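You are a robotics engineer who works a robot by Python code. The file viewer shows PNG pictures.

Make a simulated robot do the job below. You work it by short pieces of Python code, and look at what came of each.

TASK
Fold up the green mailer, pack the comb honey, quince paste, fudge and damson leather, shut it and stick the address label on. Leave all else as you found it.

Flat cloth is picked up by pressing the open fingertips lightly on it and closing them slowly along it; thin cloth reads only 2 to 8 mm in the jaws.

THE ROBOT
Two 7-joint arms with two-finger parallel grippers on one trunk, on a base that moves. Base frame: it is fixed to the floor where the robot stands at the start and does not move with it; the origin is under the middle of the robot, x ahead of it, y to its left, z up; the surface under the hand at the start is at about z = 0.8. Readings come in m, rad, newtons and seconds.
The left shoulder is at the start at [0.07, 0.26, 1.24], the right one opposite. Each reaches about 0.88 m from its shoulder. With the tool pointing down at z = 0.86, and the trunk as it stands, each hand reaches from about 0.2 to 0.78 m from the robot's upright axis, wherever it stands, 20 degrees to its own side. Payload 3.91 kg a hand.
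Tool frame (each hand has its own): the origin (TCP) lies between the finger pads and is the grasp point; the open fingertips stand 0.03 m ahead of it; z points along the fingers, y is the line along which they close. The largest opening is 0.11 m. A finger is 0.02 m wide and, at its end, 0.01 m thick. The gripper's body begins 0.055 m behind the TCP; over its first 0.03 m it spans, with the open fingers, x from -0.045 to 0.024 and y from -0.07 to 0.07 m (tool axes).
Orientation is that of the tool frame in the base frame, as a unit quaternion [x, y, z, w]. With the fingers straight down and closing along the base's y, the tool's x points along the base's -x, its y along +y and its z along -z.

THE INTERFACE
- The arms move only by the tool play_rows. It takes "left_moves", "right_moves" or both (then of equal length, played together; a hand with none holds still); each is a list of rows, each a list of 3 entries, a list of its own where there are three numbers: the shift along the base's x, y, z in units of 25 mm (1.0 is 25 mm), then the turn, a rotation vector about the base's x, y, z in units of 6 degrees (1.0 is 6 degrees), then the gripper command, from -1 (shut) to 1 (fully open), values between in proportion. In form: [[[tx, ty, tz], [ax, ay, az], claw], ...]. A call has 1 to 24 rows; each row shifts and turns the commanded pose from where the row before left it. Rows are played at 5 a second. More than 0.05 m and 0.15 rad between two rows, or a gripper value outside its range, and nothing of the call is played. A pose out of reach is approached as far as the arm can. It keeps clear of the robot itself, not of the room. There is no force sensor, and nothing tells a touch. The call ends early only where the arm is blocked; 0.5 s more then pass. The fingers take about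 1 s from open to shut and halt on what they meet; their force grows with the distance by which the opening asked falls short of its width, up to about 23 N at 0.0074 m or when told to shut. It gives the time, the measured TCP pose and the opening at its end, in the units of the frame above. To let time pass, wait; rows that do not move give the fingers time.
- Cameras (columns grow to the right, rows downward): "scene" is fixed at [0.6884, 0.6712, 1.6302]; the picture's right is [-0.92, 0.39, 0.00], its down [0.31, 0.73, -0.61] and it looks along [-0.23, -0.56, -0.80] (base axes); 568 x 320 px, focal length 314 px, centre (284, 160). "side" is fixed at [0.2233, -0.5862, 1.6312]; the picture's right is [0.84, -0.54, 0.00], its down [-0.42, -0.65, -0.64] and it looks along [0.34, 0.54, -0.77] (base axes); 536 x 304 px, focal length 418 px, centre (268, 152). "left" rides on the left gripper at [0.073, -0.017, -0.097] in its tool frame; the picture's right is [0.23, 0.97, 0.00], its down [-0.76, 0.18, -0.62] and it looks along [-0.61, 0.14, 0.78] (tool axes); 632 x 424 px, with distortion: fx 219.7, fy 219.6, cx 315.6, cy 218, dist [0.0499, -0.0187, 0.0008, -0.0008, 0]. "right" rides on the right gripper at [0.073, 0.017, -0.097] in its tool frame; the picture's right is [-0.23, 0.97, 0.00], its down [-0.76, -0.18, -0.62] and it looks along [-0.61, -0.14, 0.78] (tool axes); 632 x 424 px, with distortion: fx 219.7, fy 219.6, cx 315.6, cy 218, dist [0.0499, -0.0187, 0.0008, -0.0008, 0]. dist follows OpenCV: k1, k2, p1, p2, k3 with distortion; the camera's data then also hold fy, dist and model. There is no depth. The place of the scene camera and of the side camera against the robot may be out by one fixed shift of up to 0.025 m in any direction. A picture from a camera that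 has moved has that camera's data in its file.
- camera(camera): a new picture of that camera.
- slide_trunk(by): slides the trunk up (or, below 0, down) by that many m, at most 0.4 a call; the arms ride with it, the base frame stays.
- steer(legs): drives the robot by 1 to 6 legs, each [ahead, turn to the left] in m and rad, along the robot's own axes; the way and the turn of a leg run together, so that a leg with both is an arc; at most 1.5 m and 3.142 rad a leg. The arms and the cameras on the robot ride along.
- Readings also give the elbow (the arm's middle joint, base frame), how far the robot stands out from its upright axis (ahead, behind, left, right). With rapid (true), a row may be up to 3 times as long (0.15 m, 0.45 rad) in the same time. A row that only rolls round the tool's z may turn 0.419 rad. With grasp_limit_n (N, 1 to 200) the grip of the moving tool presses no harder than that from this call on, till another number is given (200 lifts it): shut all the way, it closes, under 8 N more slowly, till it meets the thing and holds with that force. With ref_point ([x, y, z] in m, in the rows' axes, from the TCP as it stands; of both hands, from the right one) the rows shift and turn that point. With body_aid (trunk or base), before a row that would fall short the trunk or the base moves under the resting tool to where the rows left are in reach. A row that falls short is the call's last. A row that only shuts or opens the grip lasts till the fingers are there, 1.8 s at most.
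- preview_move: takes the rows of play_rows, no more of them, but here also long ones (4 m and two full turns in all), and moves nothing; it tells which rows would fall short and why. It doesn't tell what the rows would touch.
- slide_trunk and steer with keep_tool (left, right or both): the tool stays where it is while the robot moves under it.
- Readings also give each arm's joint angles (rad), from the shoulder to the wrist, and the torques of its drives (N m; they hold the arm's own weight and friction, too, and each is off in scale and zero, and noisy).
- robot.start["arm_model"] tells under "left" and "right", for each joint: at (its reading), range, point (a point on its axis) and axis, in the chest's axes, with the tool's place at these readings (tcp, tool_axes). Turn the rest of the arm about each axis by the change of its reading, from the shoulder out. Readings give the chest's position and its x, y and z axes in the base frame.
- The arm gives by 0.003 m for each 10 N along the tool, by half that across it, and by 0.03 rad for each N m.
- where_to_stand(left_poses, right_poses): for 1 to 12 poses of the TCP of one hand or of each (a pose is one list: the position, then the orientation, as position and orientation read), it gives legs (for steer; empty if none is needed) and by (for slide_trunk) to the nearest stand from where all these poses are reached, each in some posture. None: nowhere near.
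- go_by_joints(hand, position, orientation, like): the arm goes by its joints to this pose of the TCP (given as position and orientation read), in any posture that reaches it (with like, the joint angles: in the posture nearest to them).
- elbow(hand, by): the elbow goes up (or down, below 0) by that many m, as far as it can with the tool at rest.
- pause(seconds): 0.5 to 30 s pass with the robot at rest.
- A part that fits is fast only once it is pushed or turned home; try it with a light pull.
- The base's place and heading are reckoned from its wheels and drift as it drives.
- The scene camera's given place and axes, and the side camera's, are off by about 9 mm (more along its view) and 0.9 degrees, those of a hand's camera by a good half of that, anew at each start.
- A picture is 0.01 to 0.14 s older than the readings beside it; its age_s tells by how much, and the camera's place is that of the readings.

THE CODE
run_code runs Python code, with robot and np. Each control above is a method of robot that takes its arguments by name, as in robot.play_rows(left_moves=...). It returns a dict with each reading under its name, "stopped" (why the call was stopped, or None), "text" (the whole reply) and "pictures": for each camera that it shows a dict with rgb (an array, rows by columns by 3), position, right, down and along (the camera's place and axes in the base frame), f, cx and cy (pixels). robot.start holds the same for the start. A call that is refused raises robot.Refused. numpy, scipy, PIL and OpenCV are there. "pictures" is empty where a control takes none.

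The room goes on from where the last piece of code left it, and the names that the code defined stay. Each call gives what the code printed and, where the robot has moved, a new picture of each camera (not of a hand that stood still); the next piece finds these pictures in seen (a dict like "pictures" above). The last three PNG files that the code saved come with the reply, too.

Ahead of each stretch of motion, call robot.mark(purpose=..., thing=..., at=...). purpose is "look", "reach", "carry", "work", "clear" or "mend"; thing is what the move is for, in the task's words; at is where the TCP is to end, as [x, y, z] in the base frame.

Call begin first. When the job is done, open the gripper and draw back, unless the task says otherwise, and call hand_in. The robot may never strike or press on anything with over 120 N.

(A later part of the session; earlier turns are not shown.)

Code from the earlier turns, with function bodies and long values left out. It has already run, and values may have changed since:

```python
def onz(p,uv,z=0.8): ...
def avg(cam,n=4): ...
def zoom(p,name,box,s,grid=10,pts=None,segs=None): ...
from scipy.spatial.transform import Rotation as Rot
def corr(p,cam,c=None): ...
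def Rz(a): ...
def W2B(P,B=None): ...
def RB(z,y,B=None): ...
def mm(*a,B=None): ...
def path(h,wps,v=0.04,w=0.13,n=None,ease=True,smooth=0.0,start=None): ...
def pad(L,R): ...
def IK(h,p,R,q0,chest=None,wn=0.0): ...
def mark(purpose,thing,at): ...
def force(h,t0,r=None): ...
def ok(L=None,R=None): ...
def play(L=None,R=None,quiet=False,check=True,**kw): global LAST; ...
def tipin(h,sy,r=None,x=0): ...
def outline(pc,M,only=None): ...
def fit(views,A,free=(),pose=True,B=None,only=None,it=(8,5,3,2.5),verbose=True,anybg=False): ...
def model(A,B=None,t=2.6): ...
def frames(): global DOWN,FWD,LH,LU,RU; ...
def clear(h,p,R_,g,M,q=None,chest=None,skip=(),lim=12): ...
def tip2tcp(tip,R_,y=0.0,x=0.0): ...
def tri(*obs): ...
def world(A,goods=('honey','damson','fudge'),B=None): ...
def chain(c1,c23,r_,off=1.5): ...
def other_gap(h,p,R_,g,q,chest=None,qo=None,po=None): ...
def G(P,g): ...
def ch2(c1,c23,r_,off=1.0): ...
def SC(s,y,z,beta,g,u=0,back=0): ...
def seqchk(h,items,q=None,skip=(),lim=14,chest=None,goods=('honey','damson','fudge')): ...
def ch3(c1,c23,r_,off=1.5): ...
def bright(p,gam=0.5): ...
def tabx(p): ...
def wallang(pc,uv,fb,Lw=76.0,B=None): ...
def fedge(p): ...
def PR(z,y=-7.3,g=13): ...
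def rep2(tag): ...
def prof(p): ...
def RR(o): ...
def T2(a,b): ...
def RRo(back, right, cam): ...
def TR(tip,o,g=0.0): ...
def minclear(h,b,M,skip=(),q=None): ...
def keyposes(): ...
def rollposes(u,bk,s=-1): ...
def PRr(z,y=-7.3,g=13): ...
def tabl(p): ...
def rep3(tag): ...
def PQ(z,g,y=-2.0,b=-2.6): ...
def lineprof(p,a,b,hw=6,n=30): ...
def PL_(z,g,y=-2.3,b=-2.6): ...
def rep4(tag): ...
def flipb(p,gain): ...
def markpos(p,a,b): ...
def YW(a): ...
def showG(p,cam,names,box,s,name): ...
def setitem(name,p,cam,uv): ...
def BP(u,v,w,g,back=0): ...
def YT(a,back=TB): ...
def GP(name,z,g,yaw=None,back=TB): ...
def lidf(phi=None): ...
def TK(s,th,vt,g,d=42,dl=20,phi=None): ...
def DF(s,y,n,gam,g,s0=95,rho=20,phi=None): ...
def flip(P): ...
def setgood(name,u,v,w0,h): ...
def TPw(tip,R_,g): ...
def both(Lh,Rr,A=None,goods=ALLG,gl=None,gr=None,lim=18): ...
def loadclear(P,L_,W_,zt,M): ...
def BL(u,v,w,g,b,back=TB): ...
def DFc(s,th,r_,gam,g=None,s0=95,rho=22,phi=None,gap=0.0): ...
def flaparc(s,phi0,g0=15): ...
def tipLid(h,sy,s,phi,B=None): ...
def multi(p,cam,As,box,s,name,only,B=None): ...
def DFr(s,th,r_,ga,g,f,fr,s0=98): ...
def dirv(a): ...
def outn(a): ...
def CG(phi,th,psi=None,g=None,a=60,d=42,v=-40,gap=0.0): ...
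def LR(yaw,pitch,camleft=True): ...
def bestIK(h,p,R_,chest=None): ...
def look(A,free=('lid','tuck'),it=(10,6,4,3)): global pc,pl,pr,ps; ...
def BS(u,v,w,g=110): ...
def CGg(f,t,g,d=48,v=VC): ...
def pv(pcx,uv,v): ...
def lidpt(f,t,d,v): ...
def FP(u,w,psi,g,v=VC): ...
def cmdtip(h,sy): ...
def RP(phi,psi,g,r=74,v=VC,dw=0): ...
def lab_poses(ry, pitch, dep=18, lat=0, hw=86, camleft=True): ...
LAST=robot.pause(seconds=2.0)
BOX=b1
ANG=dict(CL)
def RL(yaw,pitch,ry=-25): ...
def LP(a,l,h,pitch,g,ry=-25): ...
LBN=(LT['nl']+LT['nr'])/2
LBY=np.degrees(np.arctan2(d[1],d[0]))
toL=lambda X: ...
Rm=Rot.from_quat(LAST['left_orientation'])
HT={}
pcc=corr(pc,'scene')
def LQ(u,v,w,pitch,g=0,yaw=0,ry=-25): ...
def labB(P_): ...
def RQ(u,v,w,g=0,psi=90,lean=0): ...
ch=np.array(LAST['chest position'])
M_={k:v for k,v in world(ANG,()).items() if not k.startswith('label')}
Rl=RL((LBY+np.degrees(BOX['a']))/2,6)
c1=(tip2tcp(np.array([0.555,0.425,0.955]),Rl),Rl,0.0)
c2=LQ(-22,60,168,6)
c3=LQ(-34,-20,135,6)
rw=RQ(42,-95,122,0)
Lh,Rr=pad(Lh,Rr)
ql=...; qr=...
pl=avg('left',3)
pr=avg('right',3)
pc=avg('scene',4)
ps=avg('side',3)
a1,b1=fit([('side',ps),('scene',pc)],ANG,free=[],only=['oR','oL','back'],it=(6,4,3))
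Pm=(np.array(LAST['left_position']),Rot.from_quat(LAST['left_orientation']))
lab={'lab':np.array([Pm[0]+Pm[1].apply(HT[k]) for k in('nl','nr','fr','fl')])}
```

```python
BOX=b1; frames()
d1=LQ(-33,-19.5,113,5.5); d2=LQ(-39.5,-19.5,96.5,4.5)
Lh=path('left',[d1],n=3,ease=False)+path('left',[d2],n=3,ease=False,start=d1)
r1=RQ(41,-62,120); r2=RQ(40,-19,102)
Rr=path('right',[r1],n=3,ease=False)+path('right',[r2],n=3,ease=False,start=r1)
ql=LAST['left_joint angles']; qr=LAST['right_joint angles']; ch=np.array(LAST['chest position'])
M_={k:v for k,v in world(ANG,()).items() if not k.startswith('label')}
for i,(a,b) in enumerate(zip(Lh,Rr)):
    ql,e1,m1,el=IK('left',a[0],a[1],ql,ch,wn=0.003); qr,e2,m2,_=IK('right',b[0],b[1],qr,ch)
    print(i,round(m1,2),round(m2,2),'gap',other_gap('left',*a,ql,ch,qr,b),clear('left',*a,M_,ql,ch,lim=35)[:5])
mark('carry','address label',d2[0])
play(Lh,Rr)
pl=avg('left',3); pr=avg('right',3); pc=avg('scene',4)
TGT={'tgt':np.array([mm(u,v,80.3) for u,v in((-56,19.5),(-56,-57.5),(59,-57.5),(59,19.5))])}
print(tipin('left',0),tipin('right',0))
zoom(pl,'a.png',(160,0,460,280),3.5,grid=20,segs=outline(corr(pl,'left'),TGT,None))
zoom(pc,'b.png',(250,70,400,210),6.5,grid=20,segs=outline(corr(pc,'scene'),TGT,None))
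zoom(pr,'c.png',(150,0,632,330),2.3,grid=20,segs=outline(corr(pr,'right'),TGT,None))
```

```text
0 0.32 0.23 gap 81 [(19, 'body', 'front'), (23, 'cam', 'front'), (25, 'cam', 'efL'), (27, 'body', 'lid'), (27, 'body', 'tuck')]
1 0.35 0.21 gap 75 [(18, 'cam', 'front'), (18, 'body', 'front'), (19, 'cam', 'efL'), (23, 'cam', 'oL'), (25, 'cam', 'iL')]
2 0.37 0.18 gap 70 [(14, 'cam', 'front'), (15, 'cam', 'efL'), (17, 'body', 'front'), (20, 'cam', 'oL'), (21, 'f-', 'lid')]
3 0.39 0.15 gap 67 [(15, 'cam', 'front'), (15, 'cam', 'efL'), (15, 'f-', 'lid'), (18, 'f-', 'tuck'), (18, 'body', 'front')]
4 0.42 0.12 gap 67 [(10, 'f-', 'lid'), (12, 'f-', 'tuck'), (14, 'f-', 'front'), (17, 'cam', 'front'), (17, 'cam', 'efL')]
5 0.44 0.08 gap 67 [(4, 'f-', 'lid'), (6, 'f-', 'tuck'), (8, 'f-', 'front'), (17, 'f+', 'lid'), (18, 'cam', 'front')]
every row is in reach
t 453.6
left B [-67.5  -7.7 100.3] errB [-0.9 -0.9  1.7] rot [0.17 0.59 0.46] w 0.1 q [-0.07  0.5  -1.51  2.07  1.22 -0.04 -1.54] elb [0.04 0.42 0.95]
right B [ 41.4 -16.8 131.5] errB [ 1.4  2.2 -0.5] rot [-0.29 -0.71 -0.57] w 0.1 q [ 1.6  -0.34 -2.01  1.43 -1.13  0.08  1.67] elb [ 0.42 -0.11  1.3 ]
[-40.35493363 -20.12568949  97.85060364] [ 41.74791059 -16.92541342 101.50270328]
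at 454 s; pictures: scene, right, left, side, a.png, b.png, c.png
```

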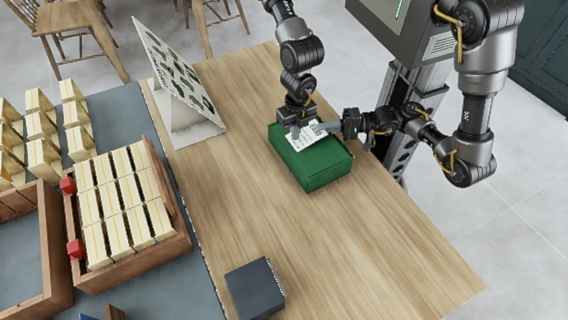

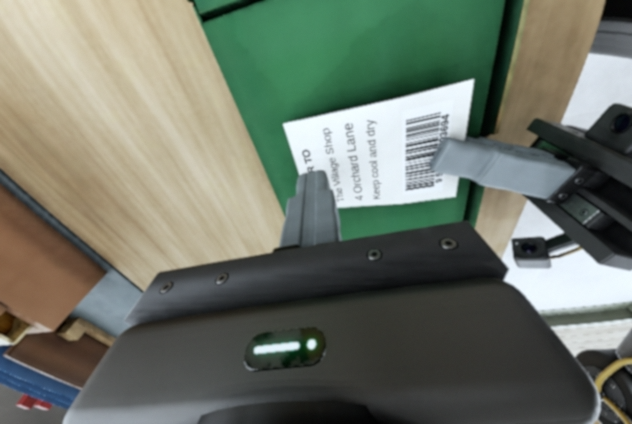

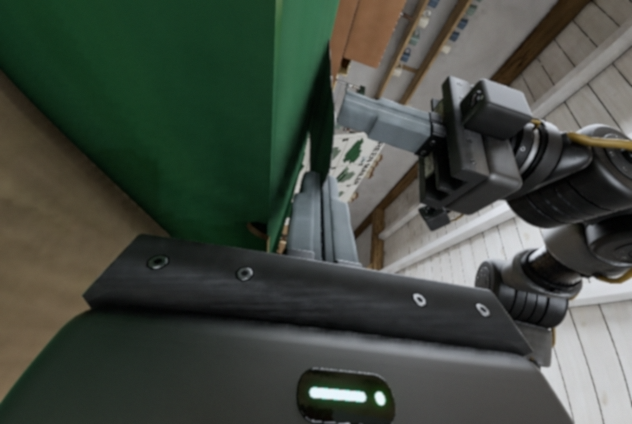

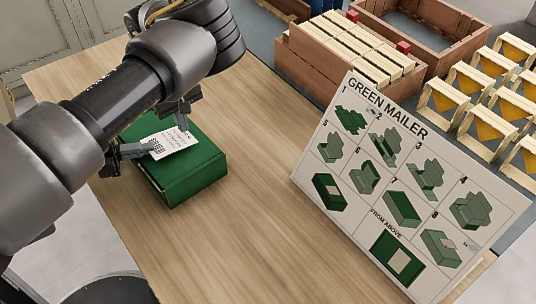

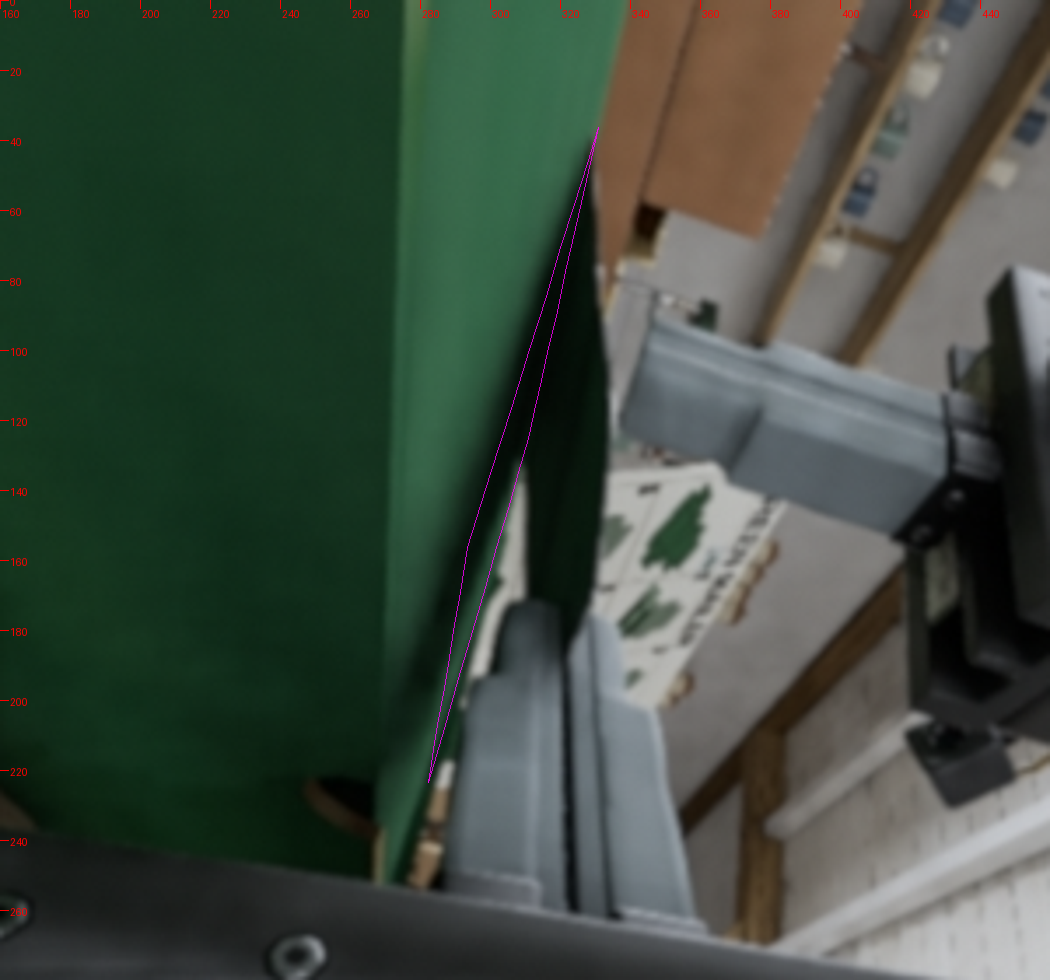

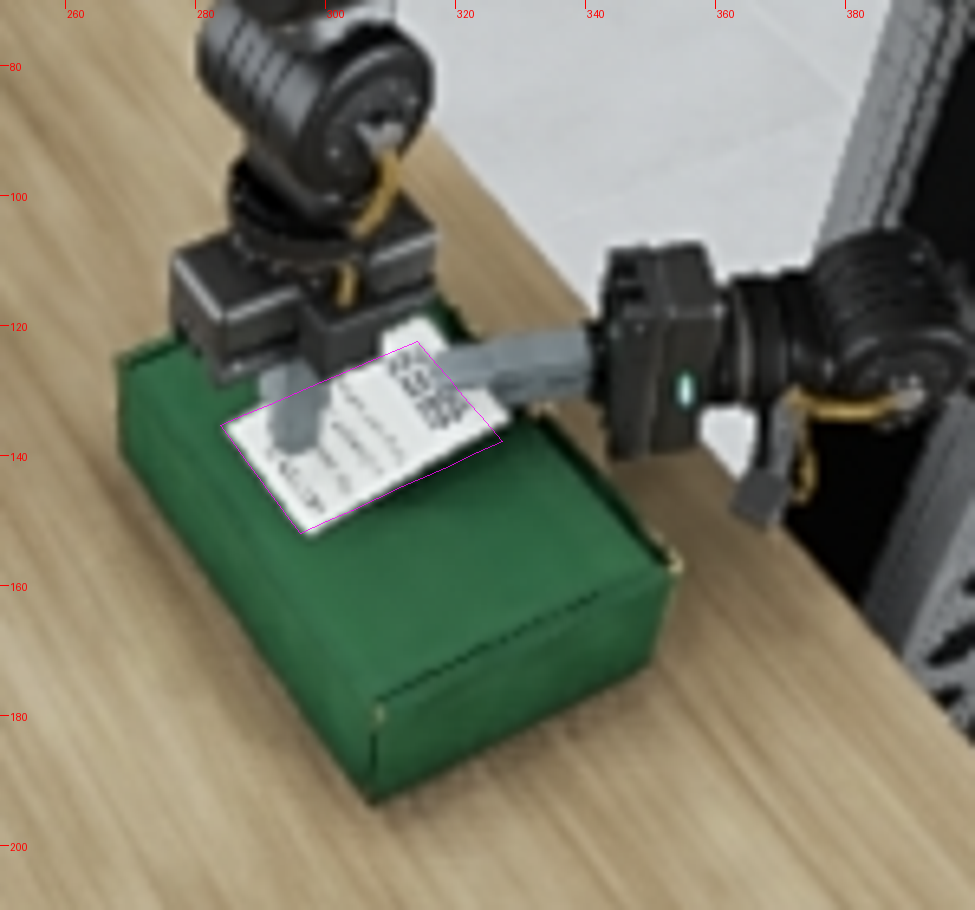

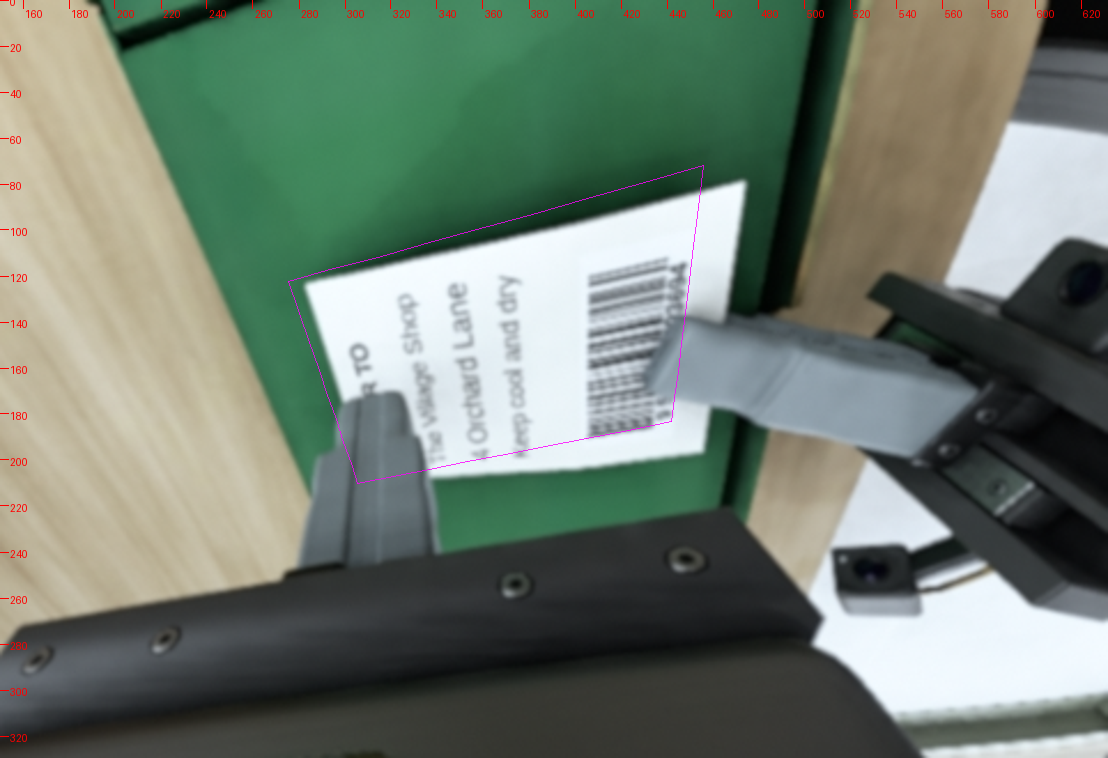

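```python
r3=RQ(43.5,-20.5,86); r4=RQ(43.5,-20.5,77.5)
t0R=np.array(LAST['right_joint torques'])
mark('work','address label: press its far end onto the lid',r4[0])
play(None,path('right',[r3],n=2,ease=False)+path('right',[r4],n=2,ease=False,start=r3))
pl=avg('left',3); pr=avg('right',3); pc=avg('scene',4)
print(tipin('left',0),tipin('right',0),force('right',t0R))
zoom(pl,'a.png',(160,0,460,280),3.5,grid=20)
zoom(pc,'b.png',(250,70,400,210),6.5,grid=20,segs=outline(corr(pc,'scene'),TGT,None))
zoom(pr,'c.png',(150,0,632,330),2.3,grid=20,segs=outline(corr(pr,'right'),TGT,None))
```

```text
every row is in reach
t 454.7
left B [-67.4  -6.1 100.5] errB [-0.8  0.7  1.9] rot [-0.04  0.65  0.6 ] w 0.1 q [-0.06  0.5  -1.52  2.07  1.22 -0.04 -1.54] elb [0.05 0.42 0.95]
right B [ 43.7 -19.5 109.1] errB [0.2 1.  1.6] rot [-0.04 -0.65 -0.4 ] w 0.1 q [ 1.56 -0.35 -2.06  1.39 -1.09  0.07  1.64] elb [ 0.41 -0.1   1.28]
[-40.22744583 -18.46820402  98.06956895] [ 43.99583141 -19.49941543  79.10192204] (array([-2.3,  0.2, 14.4]), array([-3.79,  0.11, -4.14, -0.3 , -0.13, -0.42,  0.  ]))
at 455 s; pictures: scene, right, side, a.png, b.png, c.png
```

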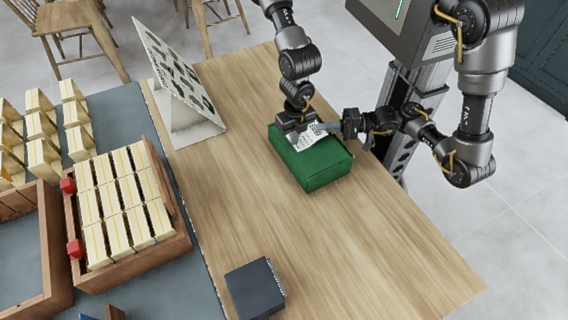

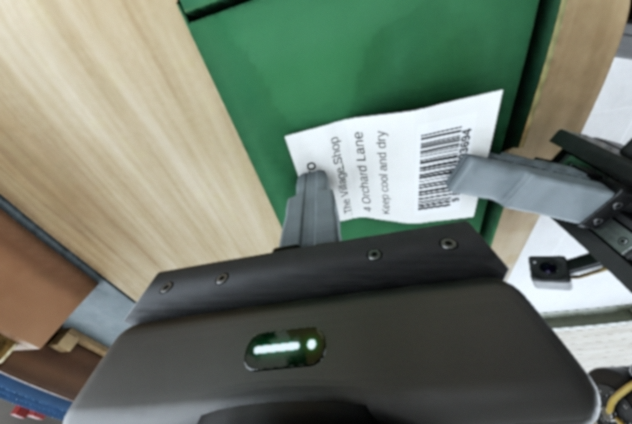

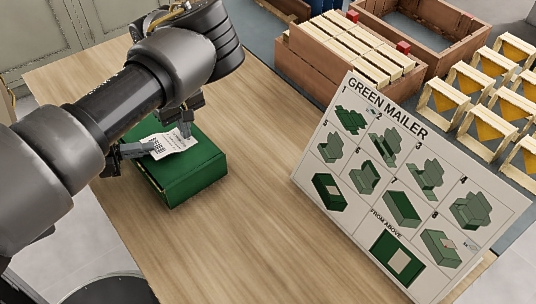

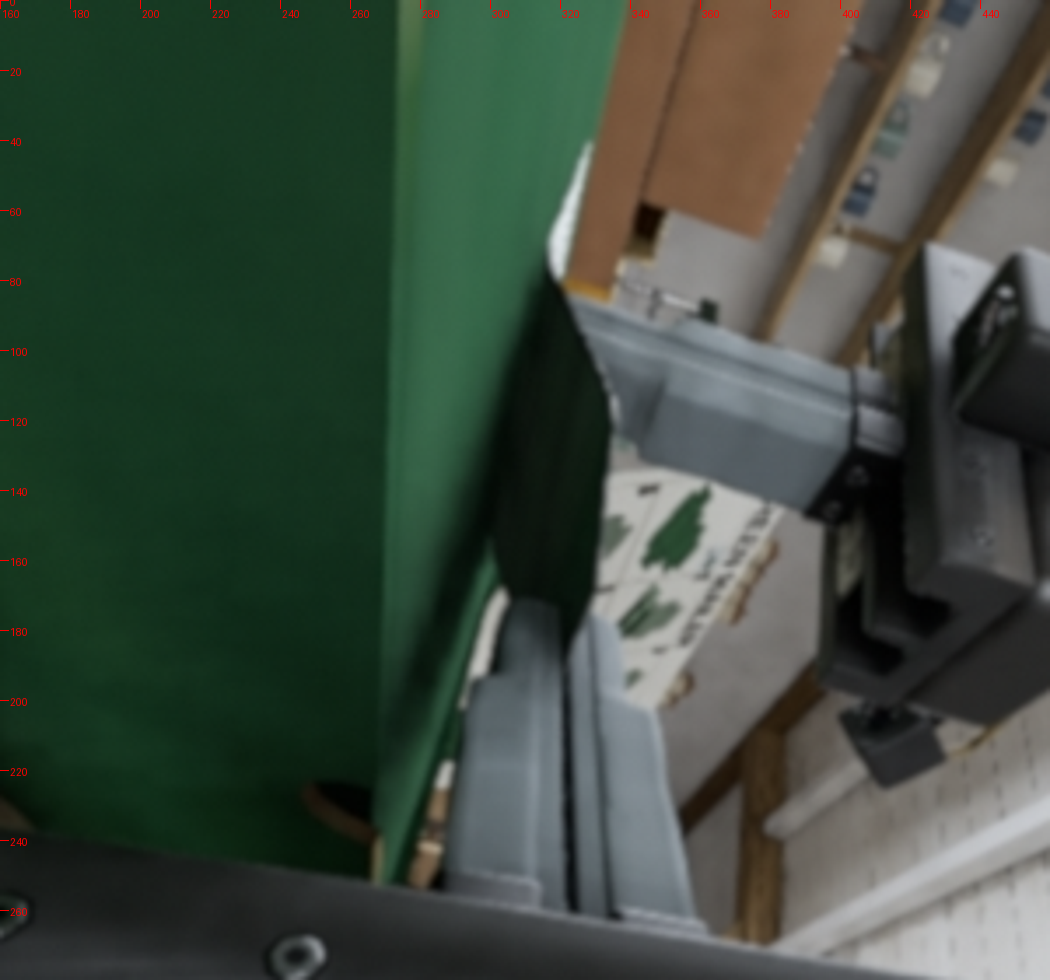

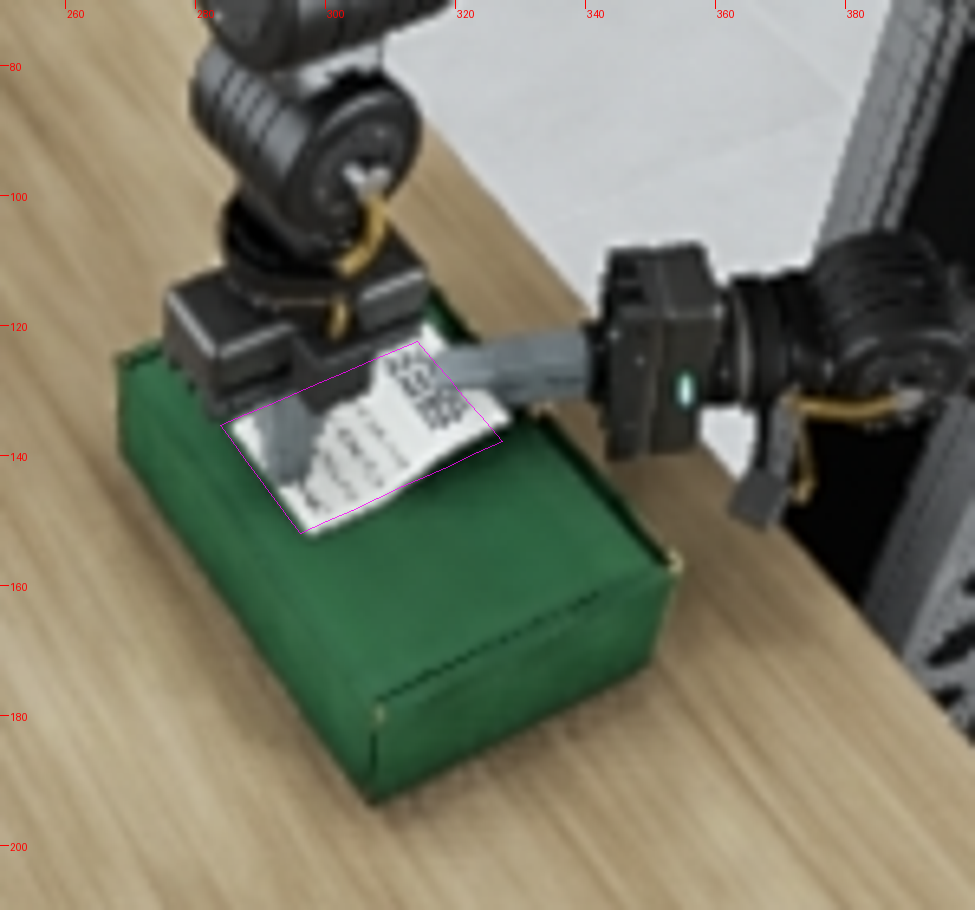

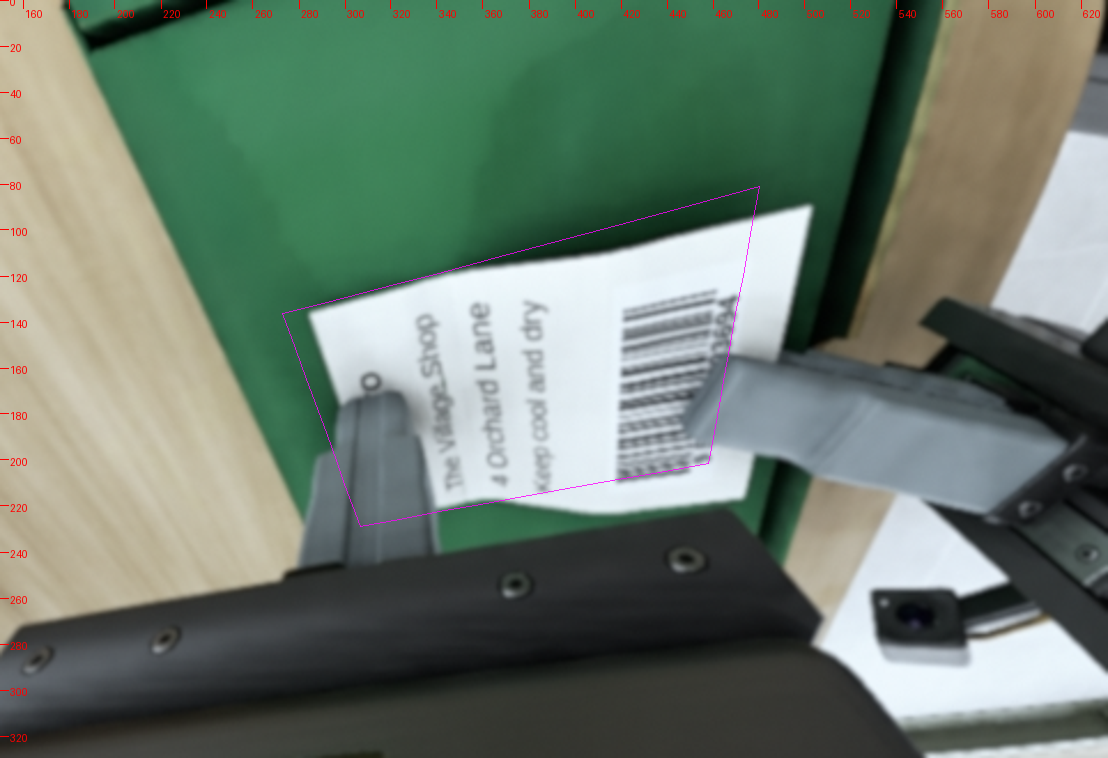

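```python
o1=LQ(-39.5,-19.5,98.5,4.5,9); o2=LQ(-78,-2,99,4.5,9)
Lh=[o1,o1]+path('left',[o2],n=4,start=o1)
ql=LAST['left_joint angles']
for i,a in enumerate(Lh):
    ql,e1,m1,el=IK('left',a[0],a[1],ql,ch,wn=0.003); print(i,ql.round(2),clear('left',*a,M_,ql,ch,lim=20)[:4])
mark('clear','address label',o2[0])
play(Lh)
pl=avg('left',3); pr=avg('right',3); pc=avg('scene',4)
print(tipin('left',0),tipin('right',0),force('right',t0R))
zoom(pl,'a.png',(160,0,460,280),3.5,grid=20)
zoom(pc,'b.png',(250,70,400,210),6.5,grid=20,segs=outline(corr(pc,'scene'),TGT,None))
zoom(pr,'c.png',(150,0,632,330),2.3,grid=20,segs=outline(corr(pr,'right'),TGT,None))
```

```text
0 [-0.15  0.5  -1.38  2.07  1.09 -0.01 -1.55] [(2, 'f-', 'lid'), (4, 'f-', 'tuck'), (5, 'f-', 'front'), (18, 'cam', 'front')]
1 [-0.2   0.49 -1.31  2.07  1.03  0.   -1.56] [(2, 'f-', 'lid'), (4, 'f-', 'tuck'), (5, 'f-', 'front'), (18, 'cam', 'front')]
2 [-0.25  0.49 -1.26  2.08  0.98  0.02 -1.57] [(2, 'f-', 'lid'), (3, 'f-', 'tuck'), (5, 'f-', 'front')]
3 [-0.3   0.5  -1.23  2.09  0.96  0.06 -1.58] [(2, 'f-', 'lid'), (2, 'f-', 'tuck'), (4, 'f-', 'front')]
4 [-0.35  0.51 -1.2   2.1   0.94  0.09 -1.59] [(3, 'f-', 'front'), (8, 'f-', 'lid'), (8, 'f-', 'tuck')]
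5 [-0.39  0.51 -1.18  2.11  0.92  0.11 -1.59] [(7, 'f-', 'front'), (8, 'f-', 'lid'), (8, 'f-', 'tuck')]
every row is in reach
t 456.4
left B [-106.     9.5  103.1] errB [-0.9 -1.1  2. ] rot [0.1  0.55 0.42] w 8.4 q [-0.19  0.54 -1.49  2.11  1.2   0.06 -1.58] elb [0.01 0.43 0.96]
right B [ 43.7 -19.4 109. ] errB [0.2 1.1 1.5] rot [-0.05 -0.81 -0.49] w 0.1 q [ 1.56 -0.35 -2.06  1.39 -1.09  0.06  1.64] elb [ 0.41 -0.1   1.28]
[-78.82273006  -2.93897961 100.68652343] [ 44.09265697 -19.40606887  79.00299915] (array([-0.9,  0.3, 10.4]), array([-3.09, -0.08, -2.89, -0.09, -0.27, -0.07, -0.1 ]))
at 456 s; pictures: scene, left, side, a.png, b.png, c.png
```

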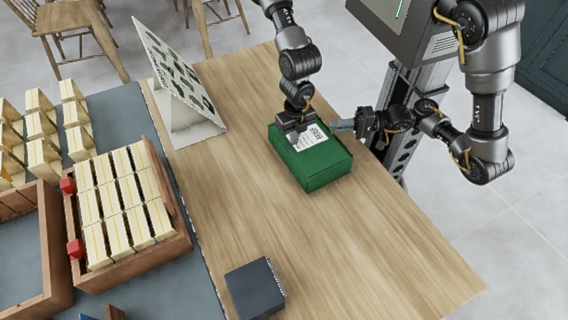

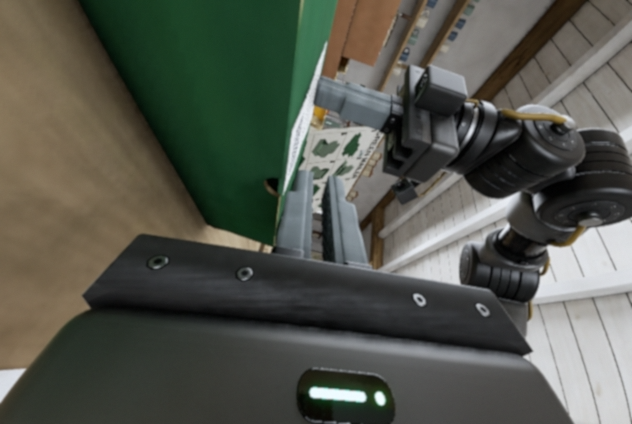

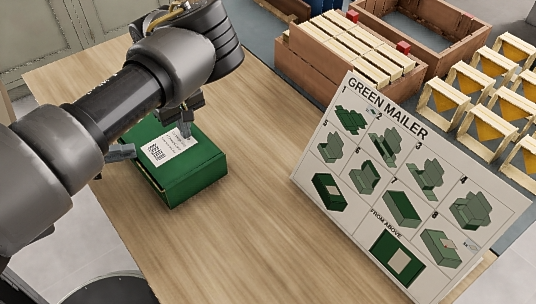

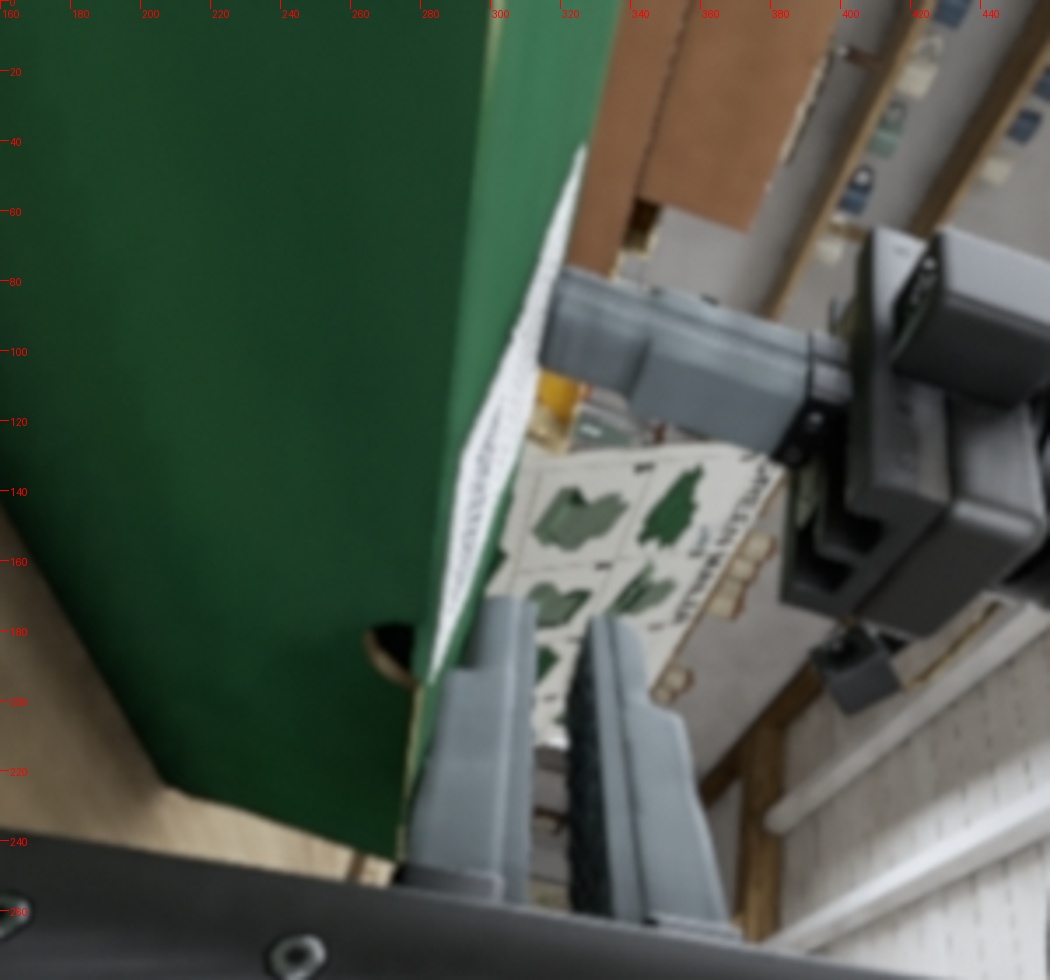

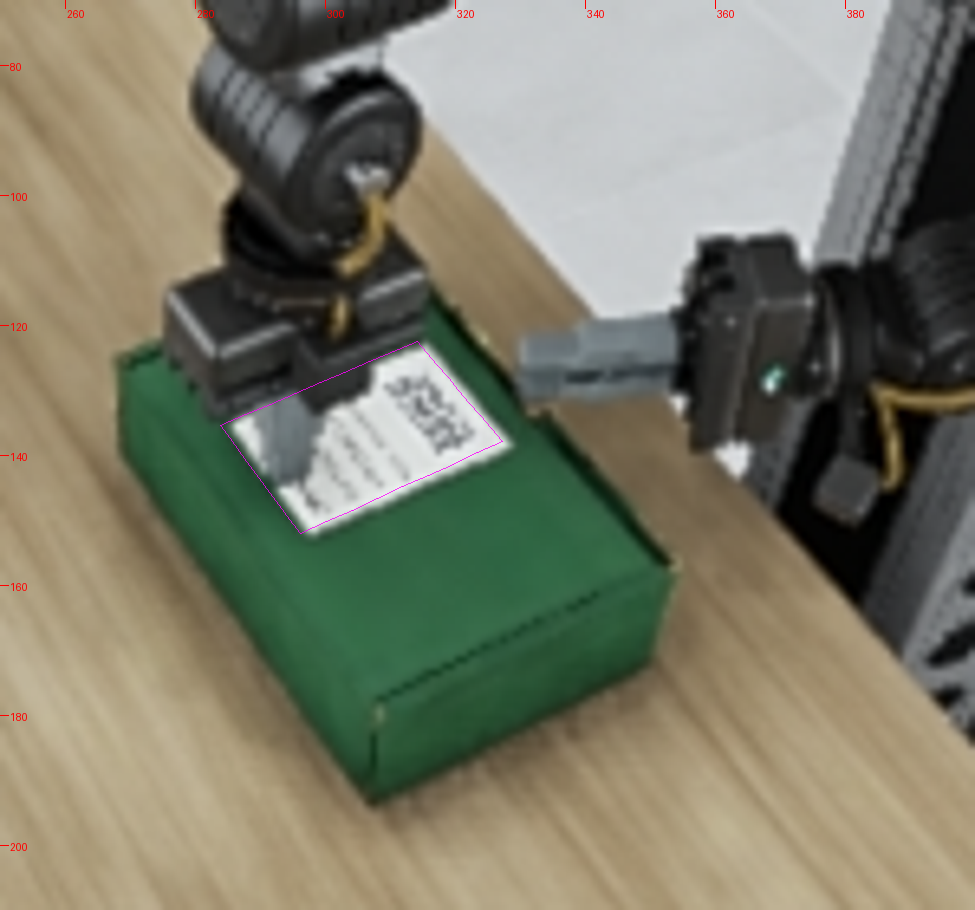

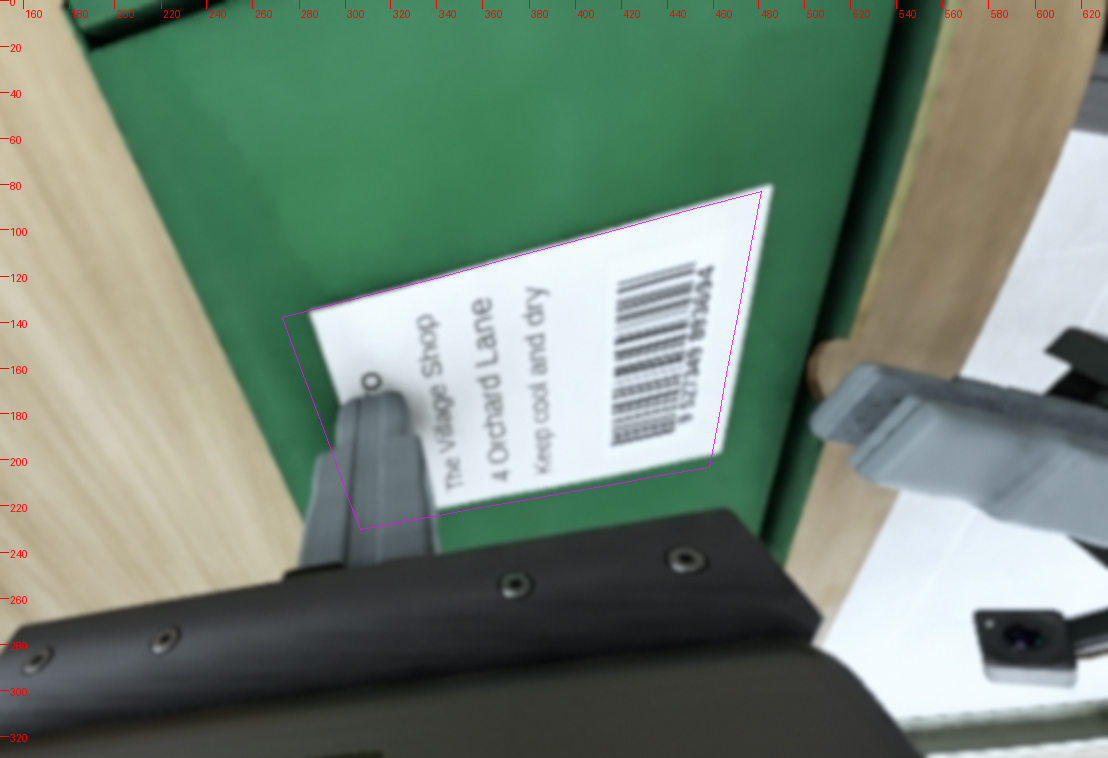

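```python
e1_=LQ(-98,45,130,8,20,yaw=-4); e2_=LQ(-62,240,200,18,110,yaw=-14)
Lh=path('left',[e1_,e2_],v=0.036,smooth=0.8)
s1=RQ(36,-20.5,87); s2=RQ(2,-20.5,87); s3=RQ(-3.5,-20.5,82); s4=RQ(-3.5,-20.5,76.5)
Rr=[RQ(43.5,-20.5,83),s1,RQ(19,-20.5,89),s2,s3,RQ(-3.5,-20.5,78.5),s4]
Lh,Rr=pad(Lh,Rr)
ql=LAST['left_joint angles']; qr=LAST['right_joint angles']
for i,(a,b) in enumerate(zip(Lh,Rr)):
    ql,e1,m1,el=IK('left',a[0],a[1],ql,ch,wn=0.002); qr,e2,m2,_=IK('right',b[0],b[1],qr,ch)
    print(i,round(m1,2),round(m2,2),el.round(2),'gap',other_gap('left',*a,ql,ch,qr,b),clear('left',*a,M_,ql,ch,lim=25)[:4])
if ok(Lh,Rr):
    mark('work','address label: press it onto the lid',s4[0])
    play(Lh,Rr)
    pl=avg('left',2); pr=avg('right',3); pc=avg('scene',4)
    print(tipin('right',0),force('right',t0R))
    zoom(pc,'b.png',(250,70,400,210),6.5,grid=20,segs=outline(corr(pc,'scene'),TGT,None))
    zoom(pr,'c.png',(150,0,632,330),2.3,grid=20,segs=outline(corr(pr,'right'),TGT,None))
```

```text
0 0.35 0.08 [-0.03  0.44  0.98] gap 81 [(15, 'f-', 'lid'), (15, 'f-', 'tuck'), (16, 'f-', 'front')]
1 0.24 0.09 [-0.04  0.48  1.01] gap 83 []
2 0.16 0.09 [-0.04  0.51  1.04] gap 82 []
3 0.1 0.09 [-0.04  0.55  1.07] gap 96 []
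4 0.07 0.09 [-0.03  0.58  1.12] gap 115 []
5 0.06 0.09 [-0.    0.61  1.16] gap 135 []
6 0.06 0.09 [0.03 0.63 1.21] gap 151 []
7 0.09 0.09 [0.06 0.64 1.26] gap 173 []
8 0.11 0.09 [0.07 0.64 1.28] gap 185 []
every row is in reach
every row is in reach
t 458.6
left B [-85.2 258.8 209.8] errB [-1.2  0.2  1.4] rot [0.06 0.86 0.31] w 109.6 q [-0.2   1.61 -1.49  2.42  1.03  0.22 -0.85] elb [0.07 0.64 1.28]
right B [ -4.8 -19.8 108. ] errB [-1.3  0.7  1.5] rot [-0.06 -0.97 -0.49] w 0.1 q [ 1.54 -0.34 -2.02  1.56 -1.13 -0.04  1.79] elb [ 0.42 -0.11  1.28]
[ -4.24593966 -19.79924063  78.00431868] (array([ 3.6, -0.2,  9.2]), array([-4.53, -0.89, -1.41,  1.37, -0.08,  0.32, -0.07]))
at 459 s; pictures: scene, right, left, side, b.png, c.png
```

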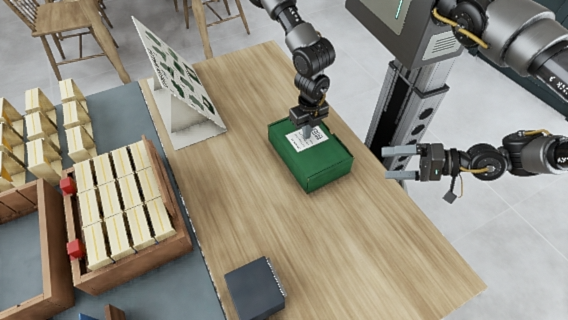

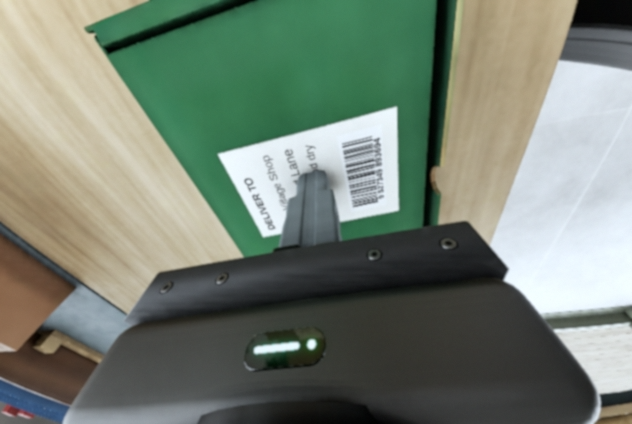

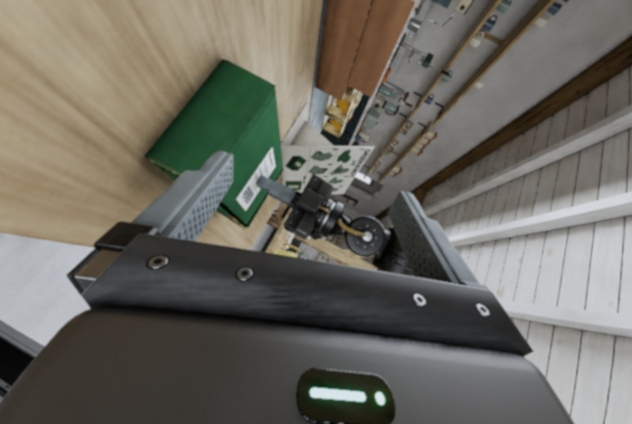

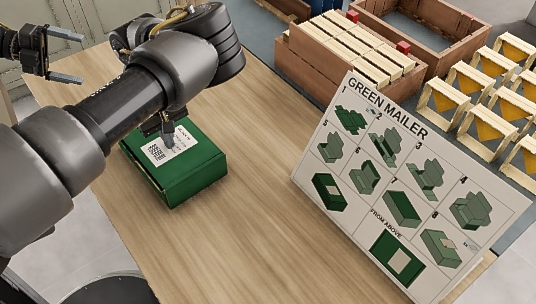

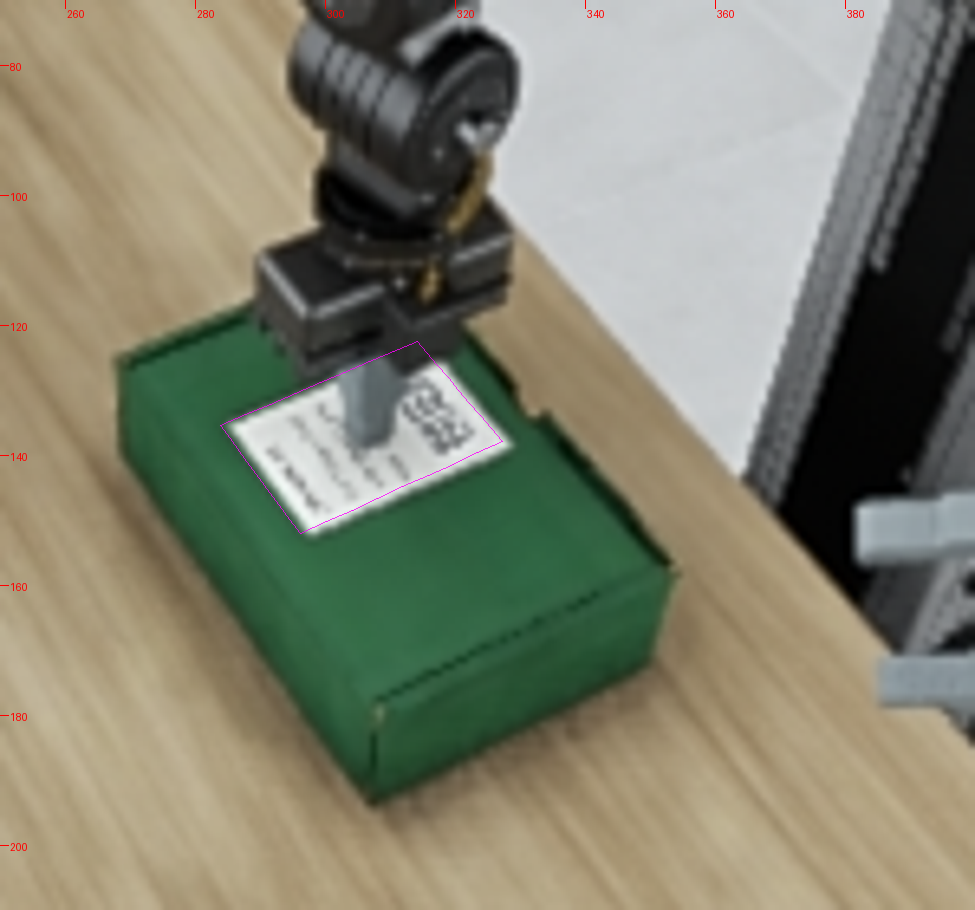

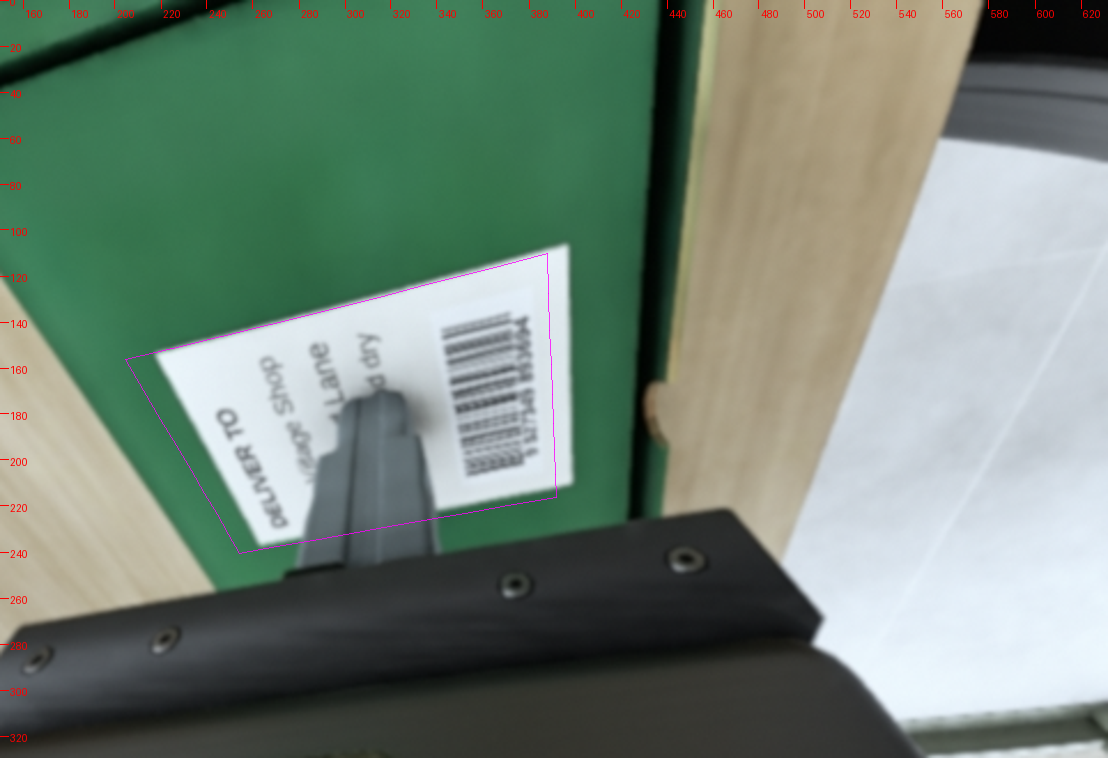

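```python
Rr=[RQ(-3,-20.5,76.2,g,psi=90.6) for g in (14,30,46,62,78,92,92)]
mark('work','address label: smooth it from the middle outward',Rr[-1][0])
play(None,Rr)
pr=avg('right',3); pc=avg('scene',4)
print(tipin('right',1),tipin('right',-1),force('right',t0R))
zoom(pc,'b.png',(250,70,400,210),6.5,grid=20,segs=outline(corr(pc,'scene'),TGT,None))
zoom(pr,'c.png',(150,0,632,330),2.3,grid=20,segs=outline(corr(pr,'right'),TGT,None))
def lane(v,v0):
    return [RQ(-3,v0,83,92,psi=90.6),RQ(-3,v0+0.25*(v-v0),88,60,psi=90.6),RQ(-3,v0+0.6*(v-v0),89,28,psi=90.6),RQ(-3,v,87,6,psi=90.6),RQ(-3,v,81,6,psi=90.6),RQ(-3,v,76.2,6,psi=90.6)]+[RQ(-3,v,76.2,g,psi=90.6) for g in (14,30,46,62,78,92,92)]
ok(None,lane(5,-20.5))
```

```text
every row is in reach
t 461.3
left B [-85.2 258.3 210.4] errB [-1.2 -0.3  2. ] rot [0.1  0.61 0.4 ] w 109.6 q [-0.2   1.61 -1.49  2.42  1.03  0.22 -0.85] elb [0.07 0.64 1.28]
right B [ -3.3 -19.4 107.6] errB [0.  1.1 1.4] rot [-0.12 -1.34 -0.65] w 91.7 q [ 1.54 -0.34 -2.03  1.57 -1.13 -0.06  1.8 ] elb [ 0.42 -0.1   1.27]
[-48.10775729 -18.99346349  76.06406814] [ 43.53373679 -20.03113942  79.17047943] (array([ 0.5, -1.7, 10.4]), array([-3.75, -0.65, -1.43,  0.02, -0.1 , -0.1 ,  0.01]))
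every row is in reach
at 461 s; pictures: scene, right, side, b.png, c.png
```

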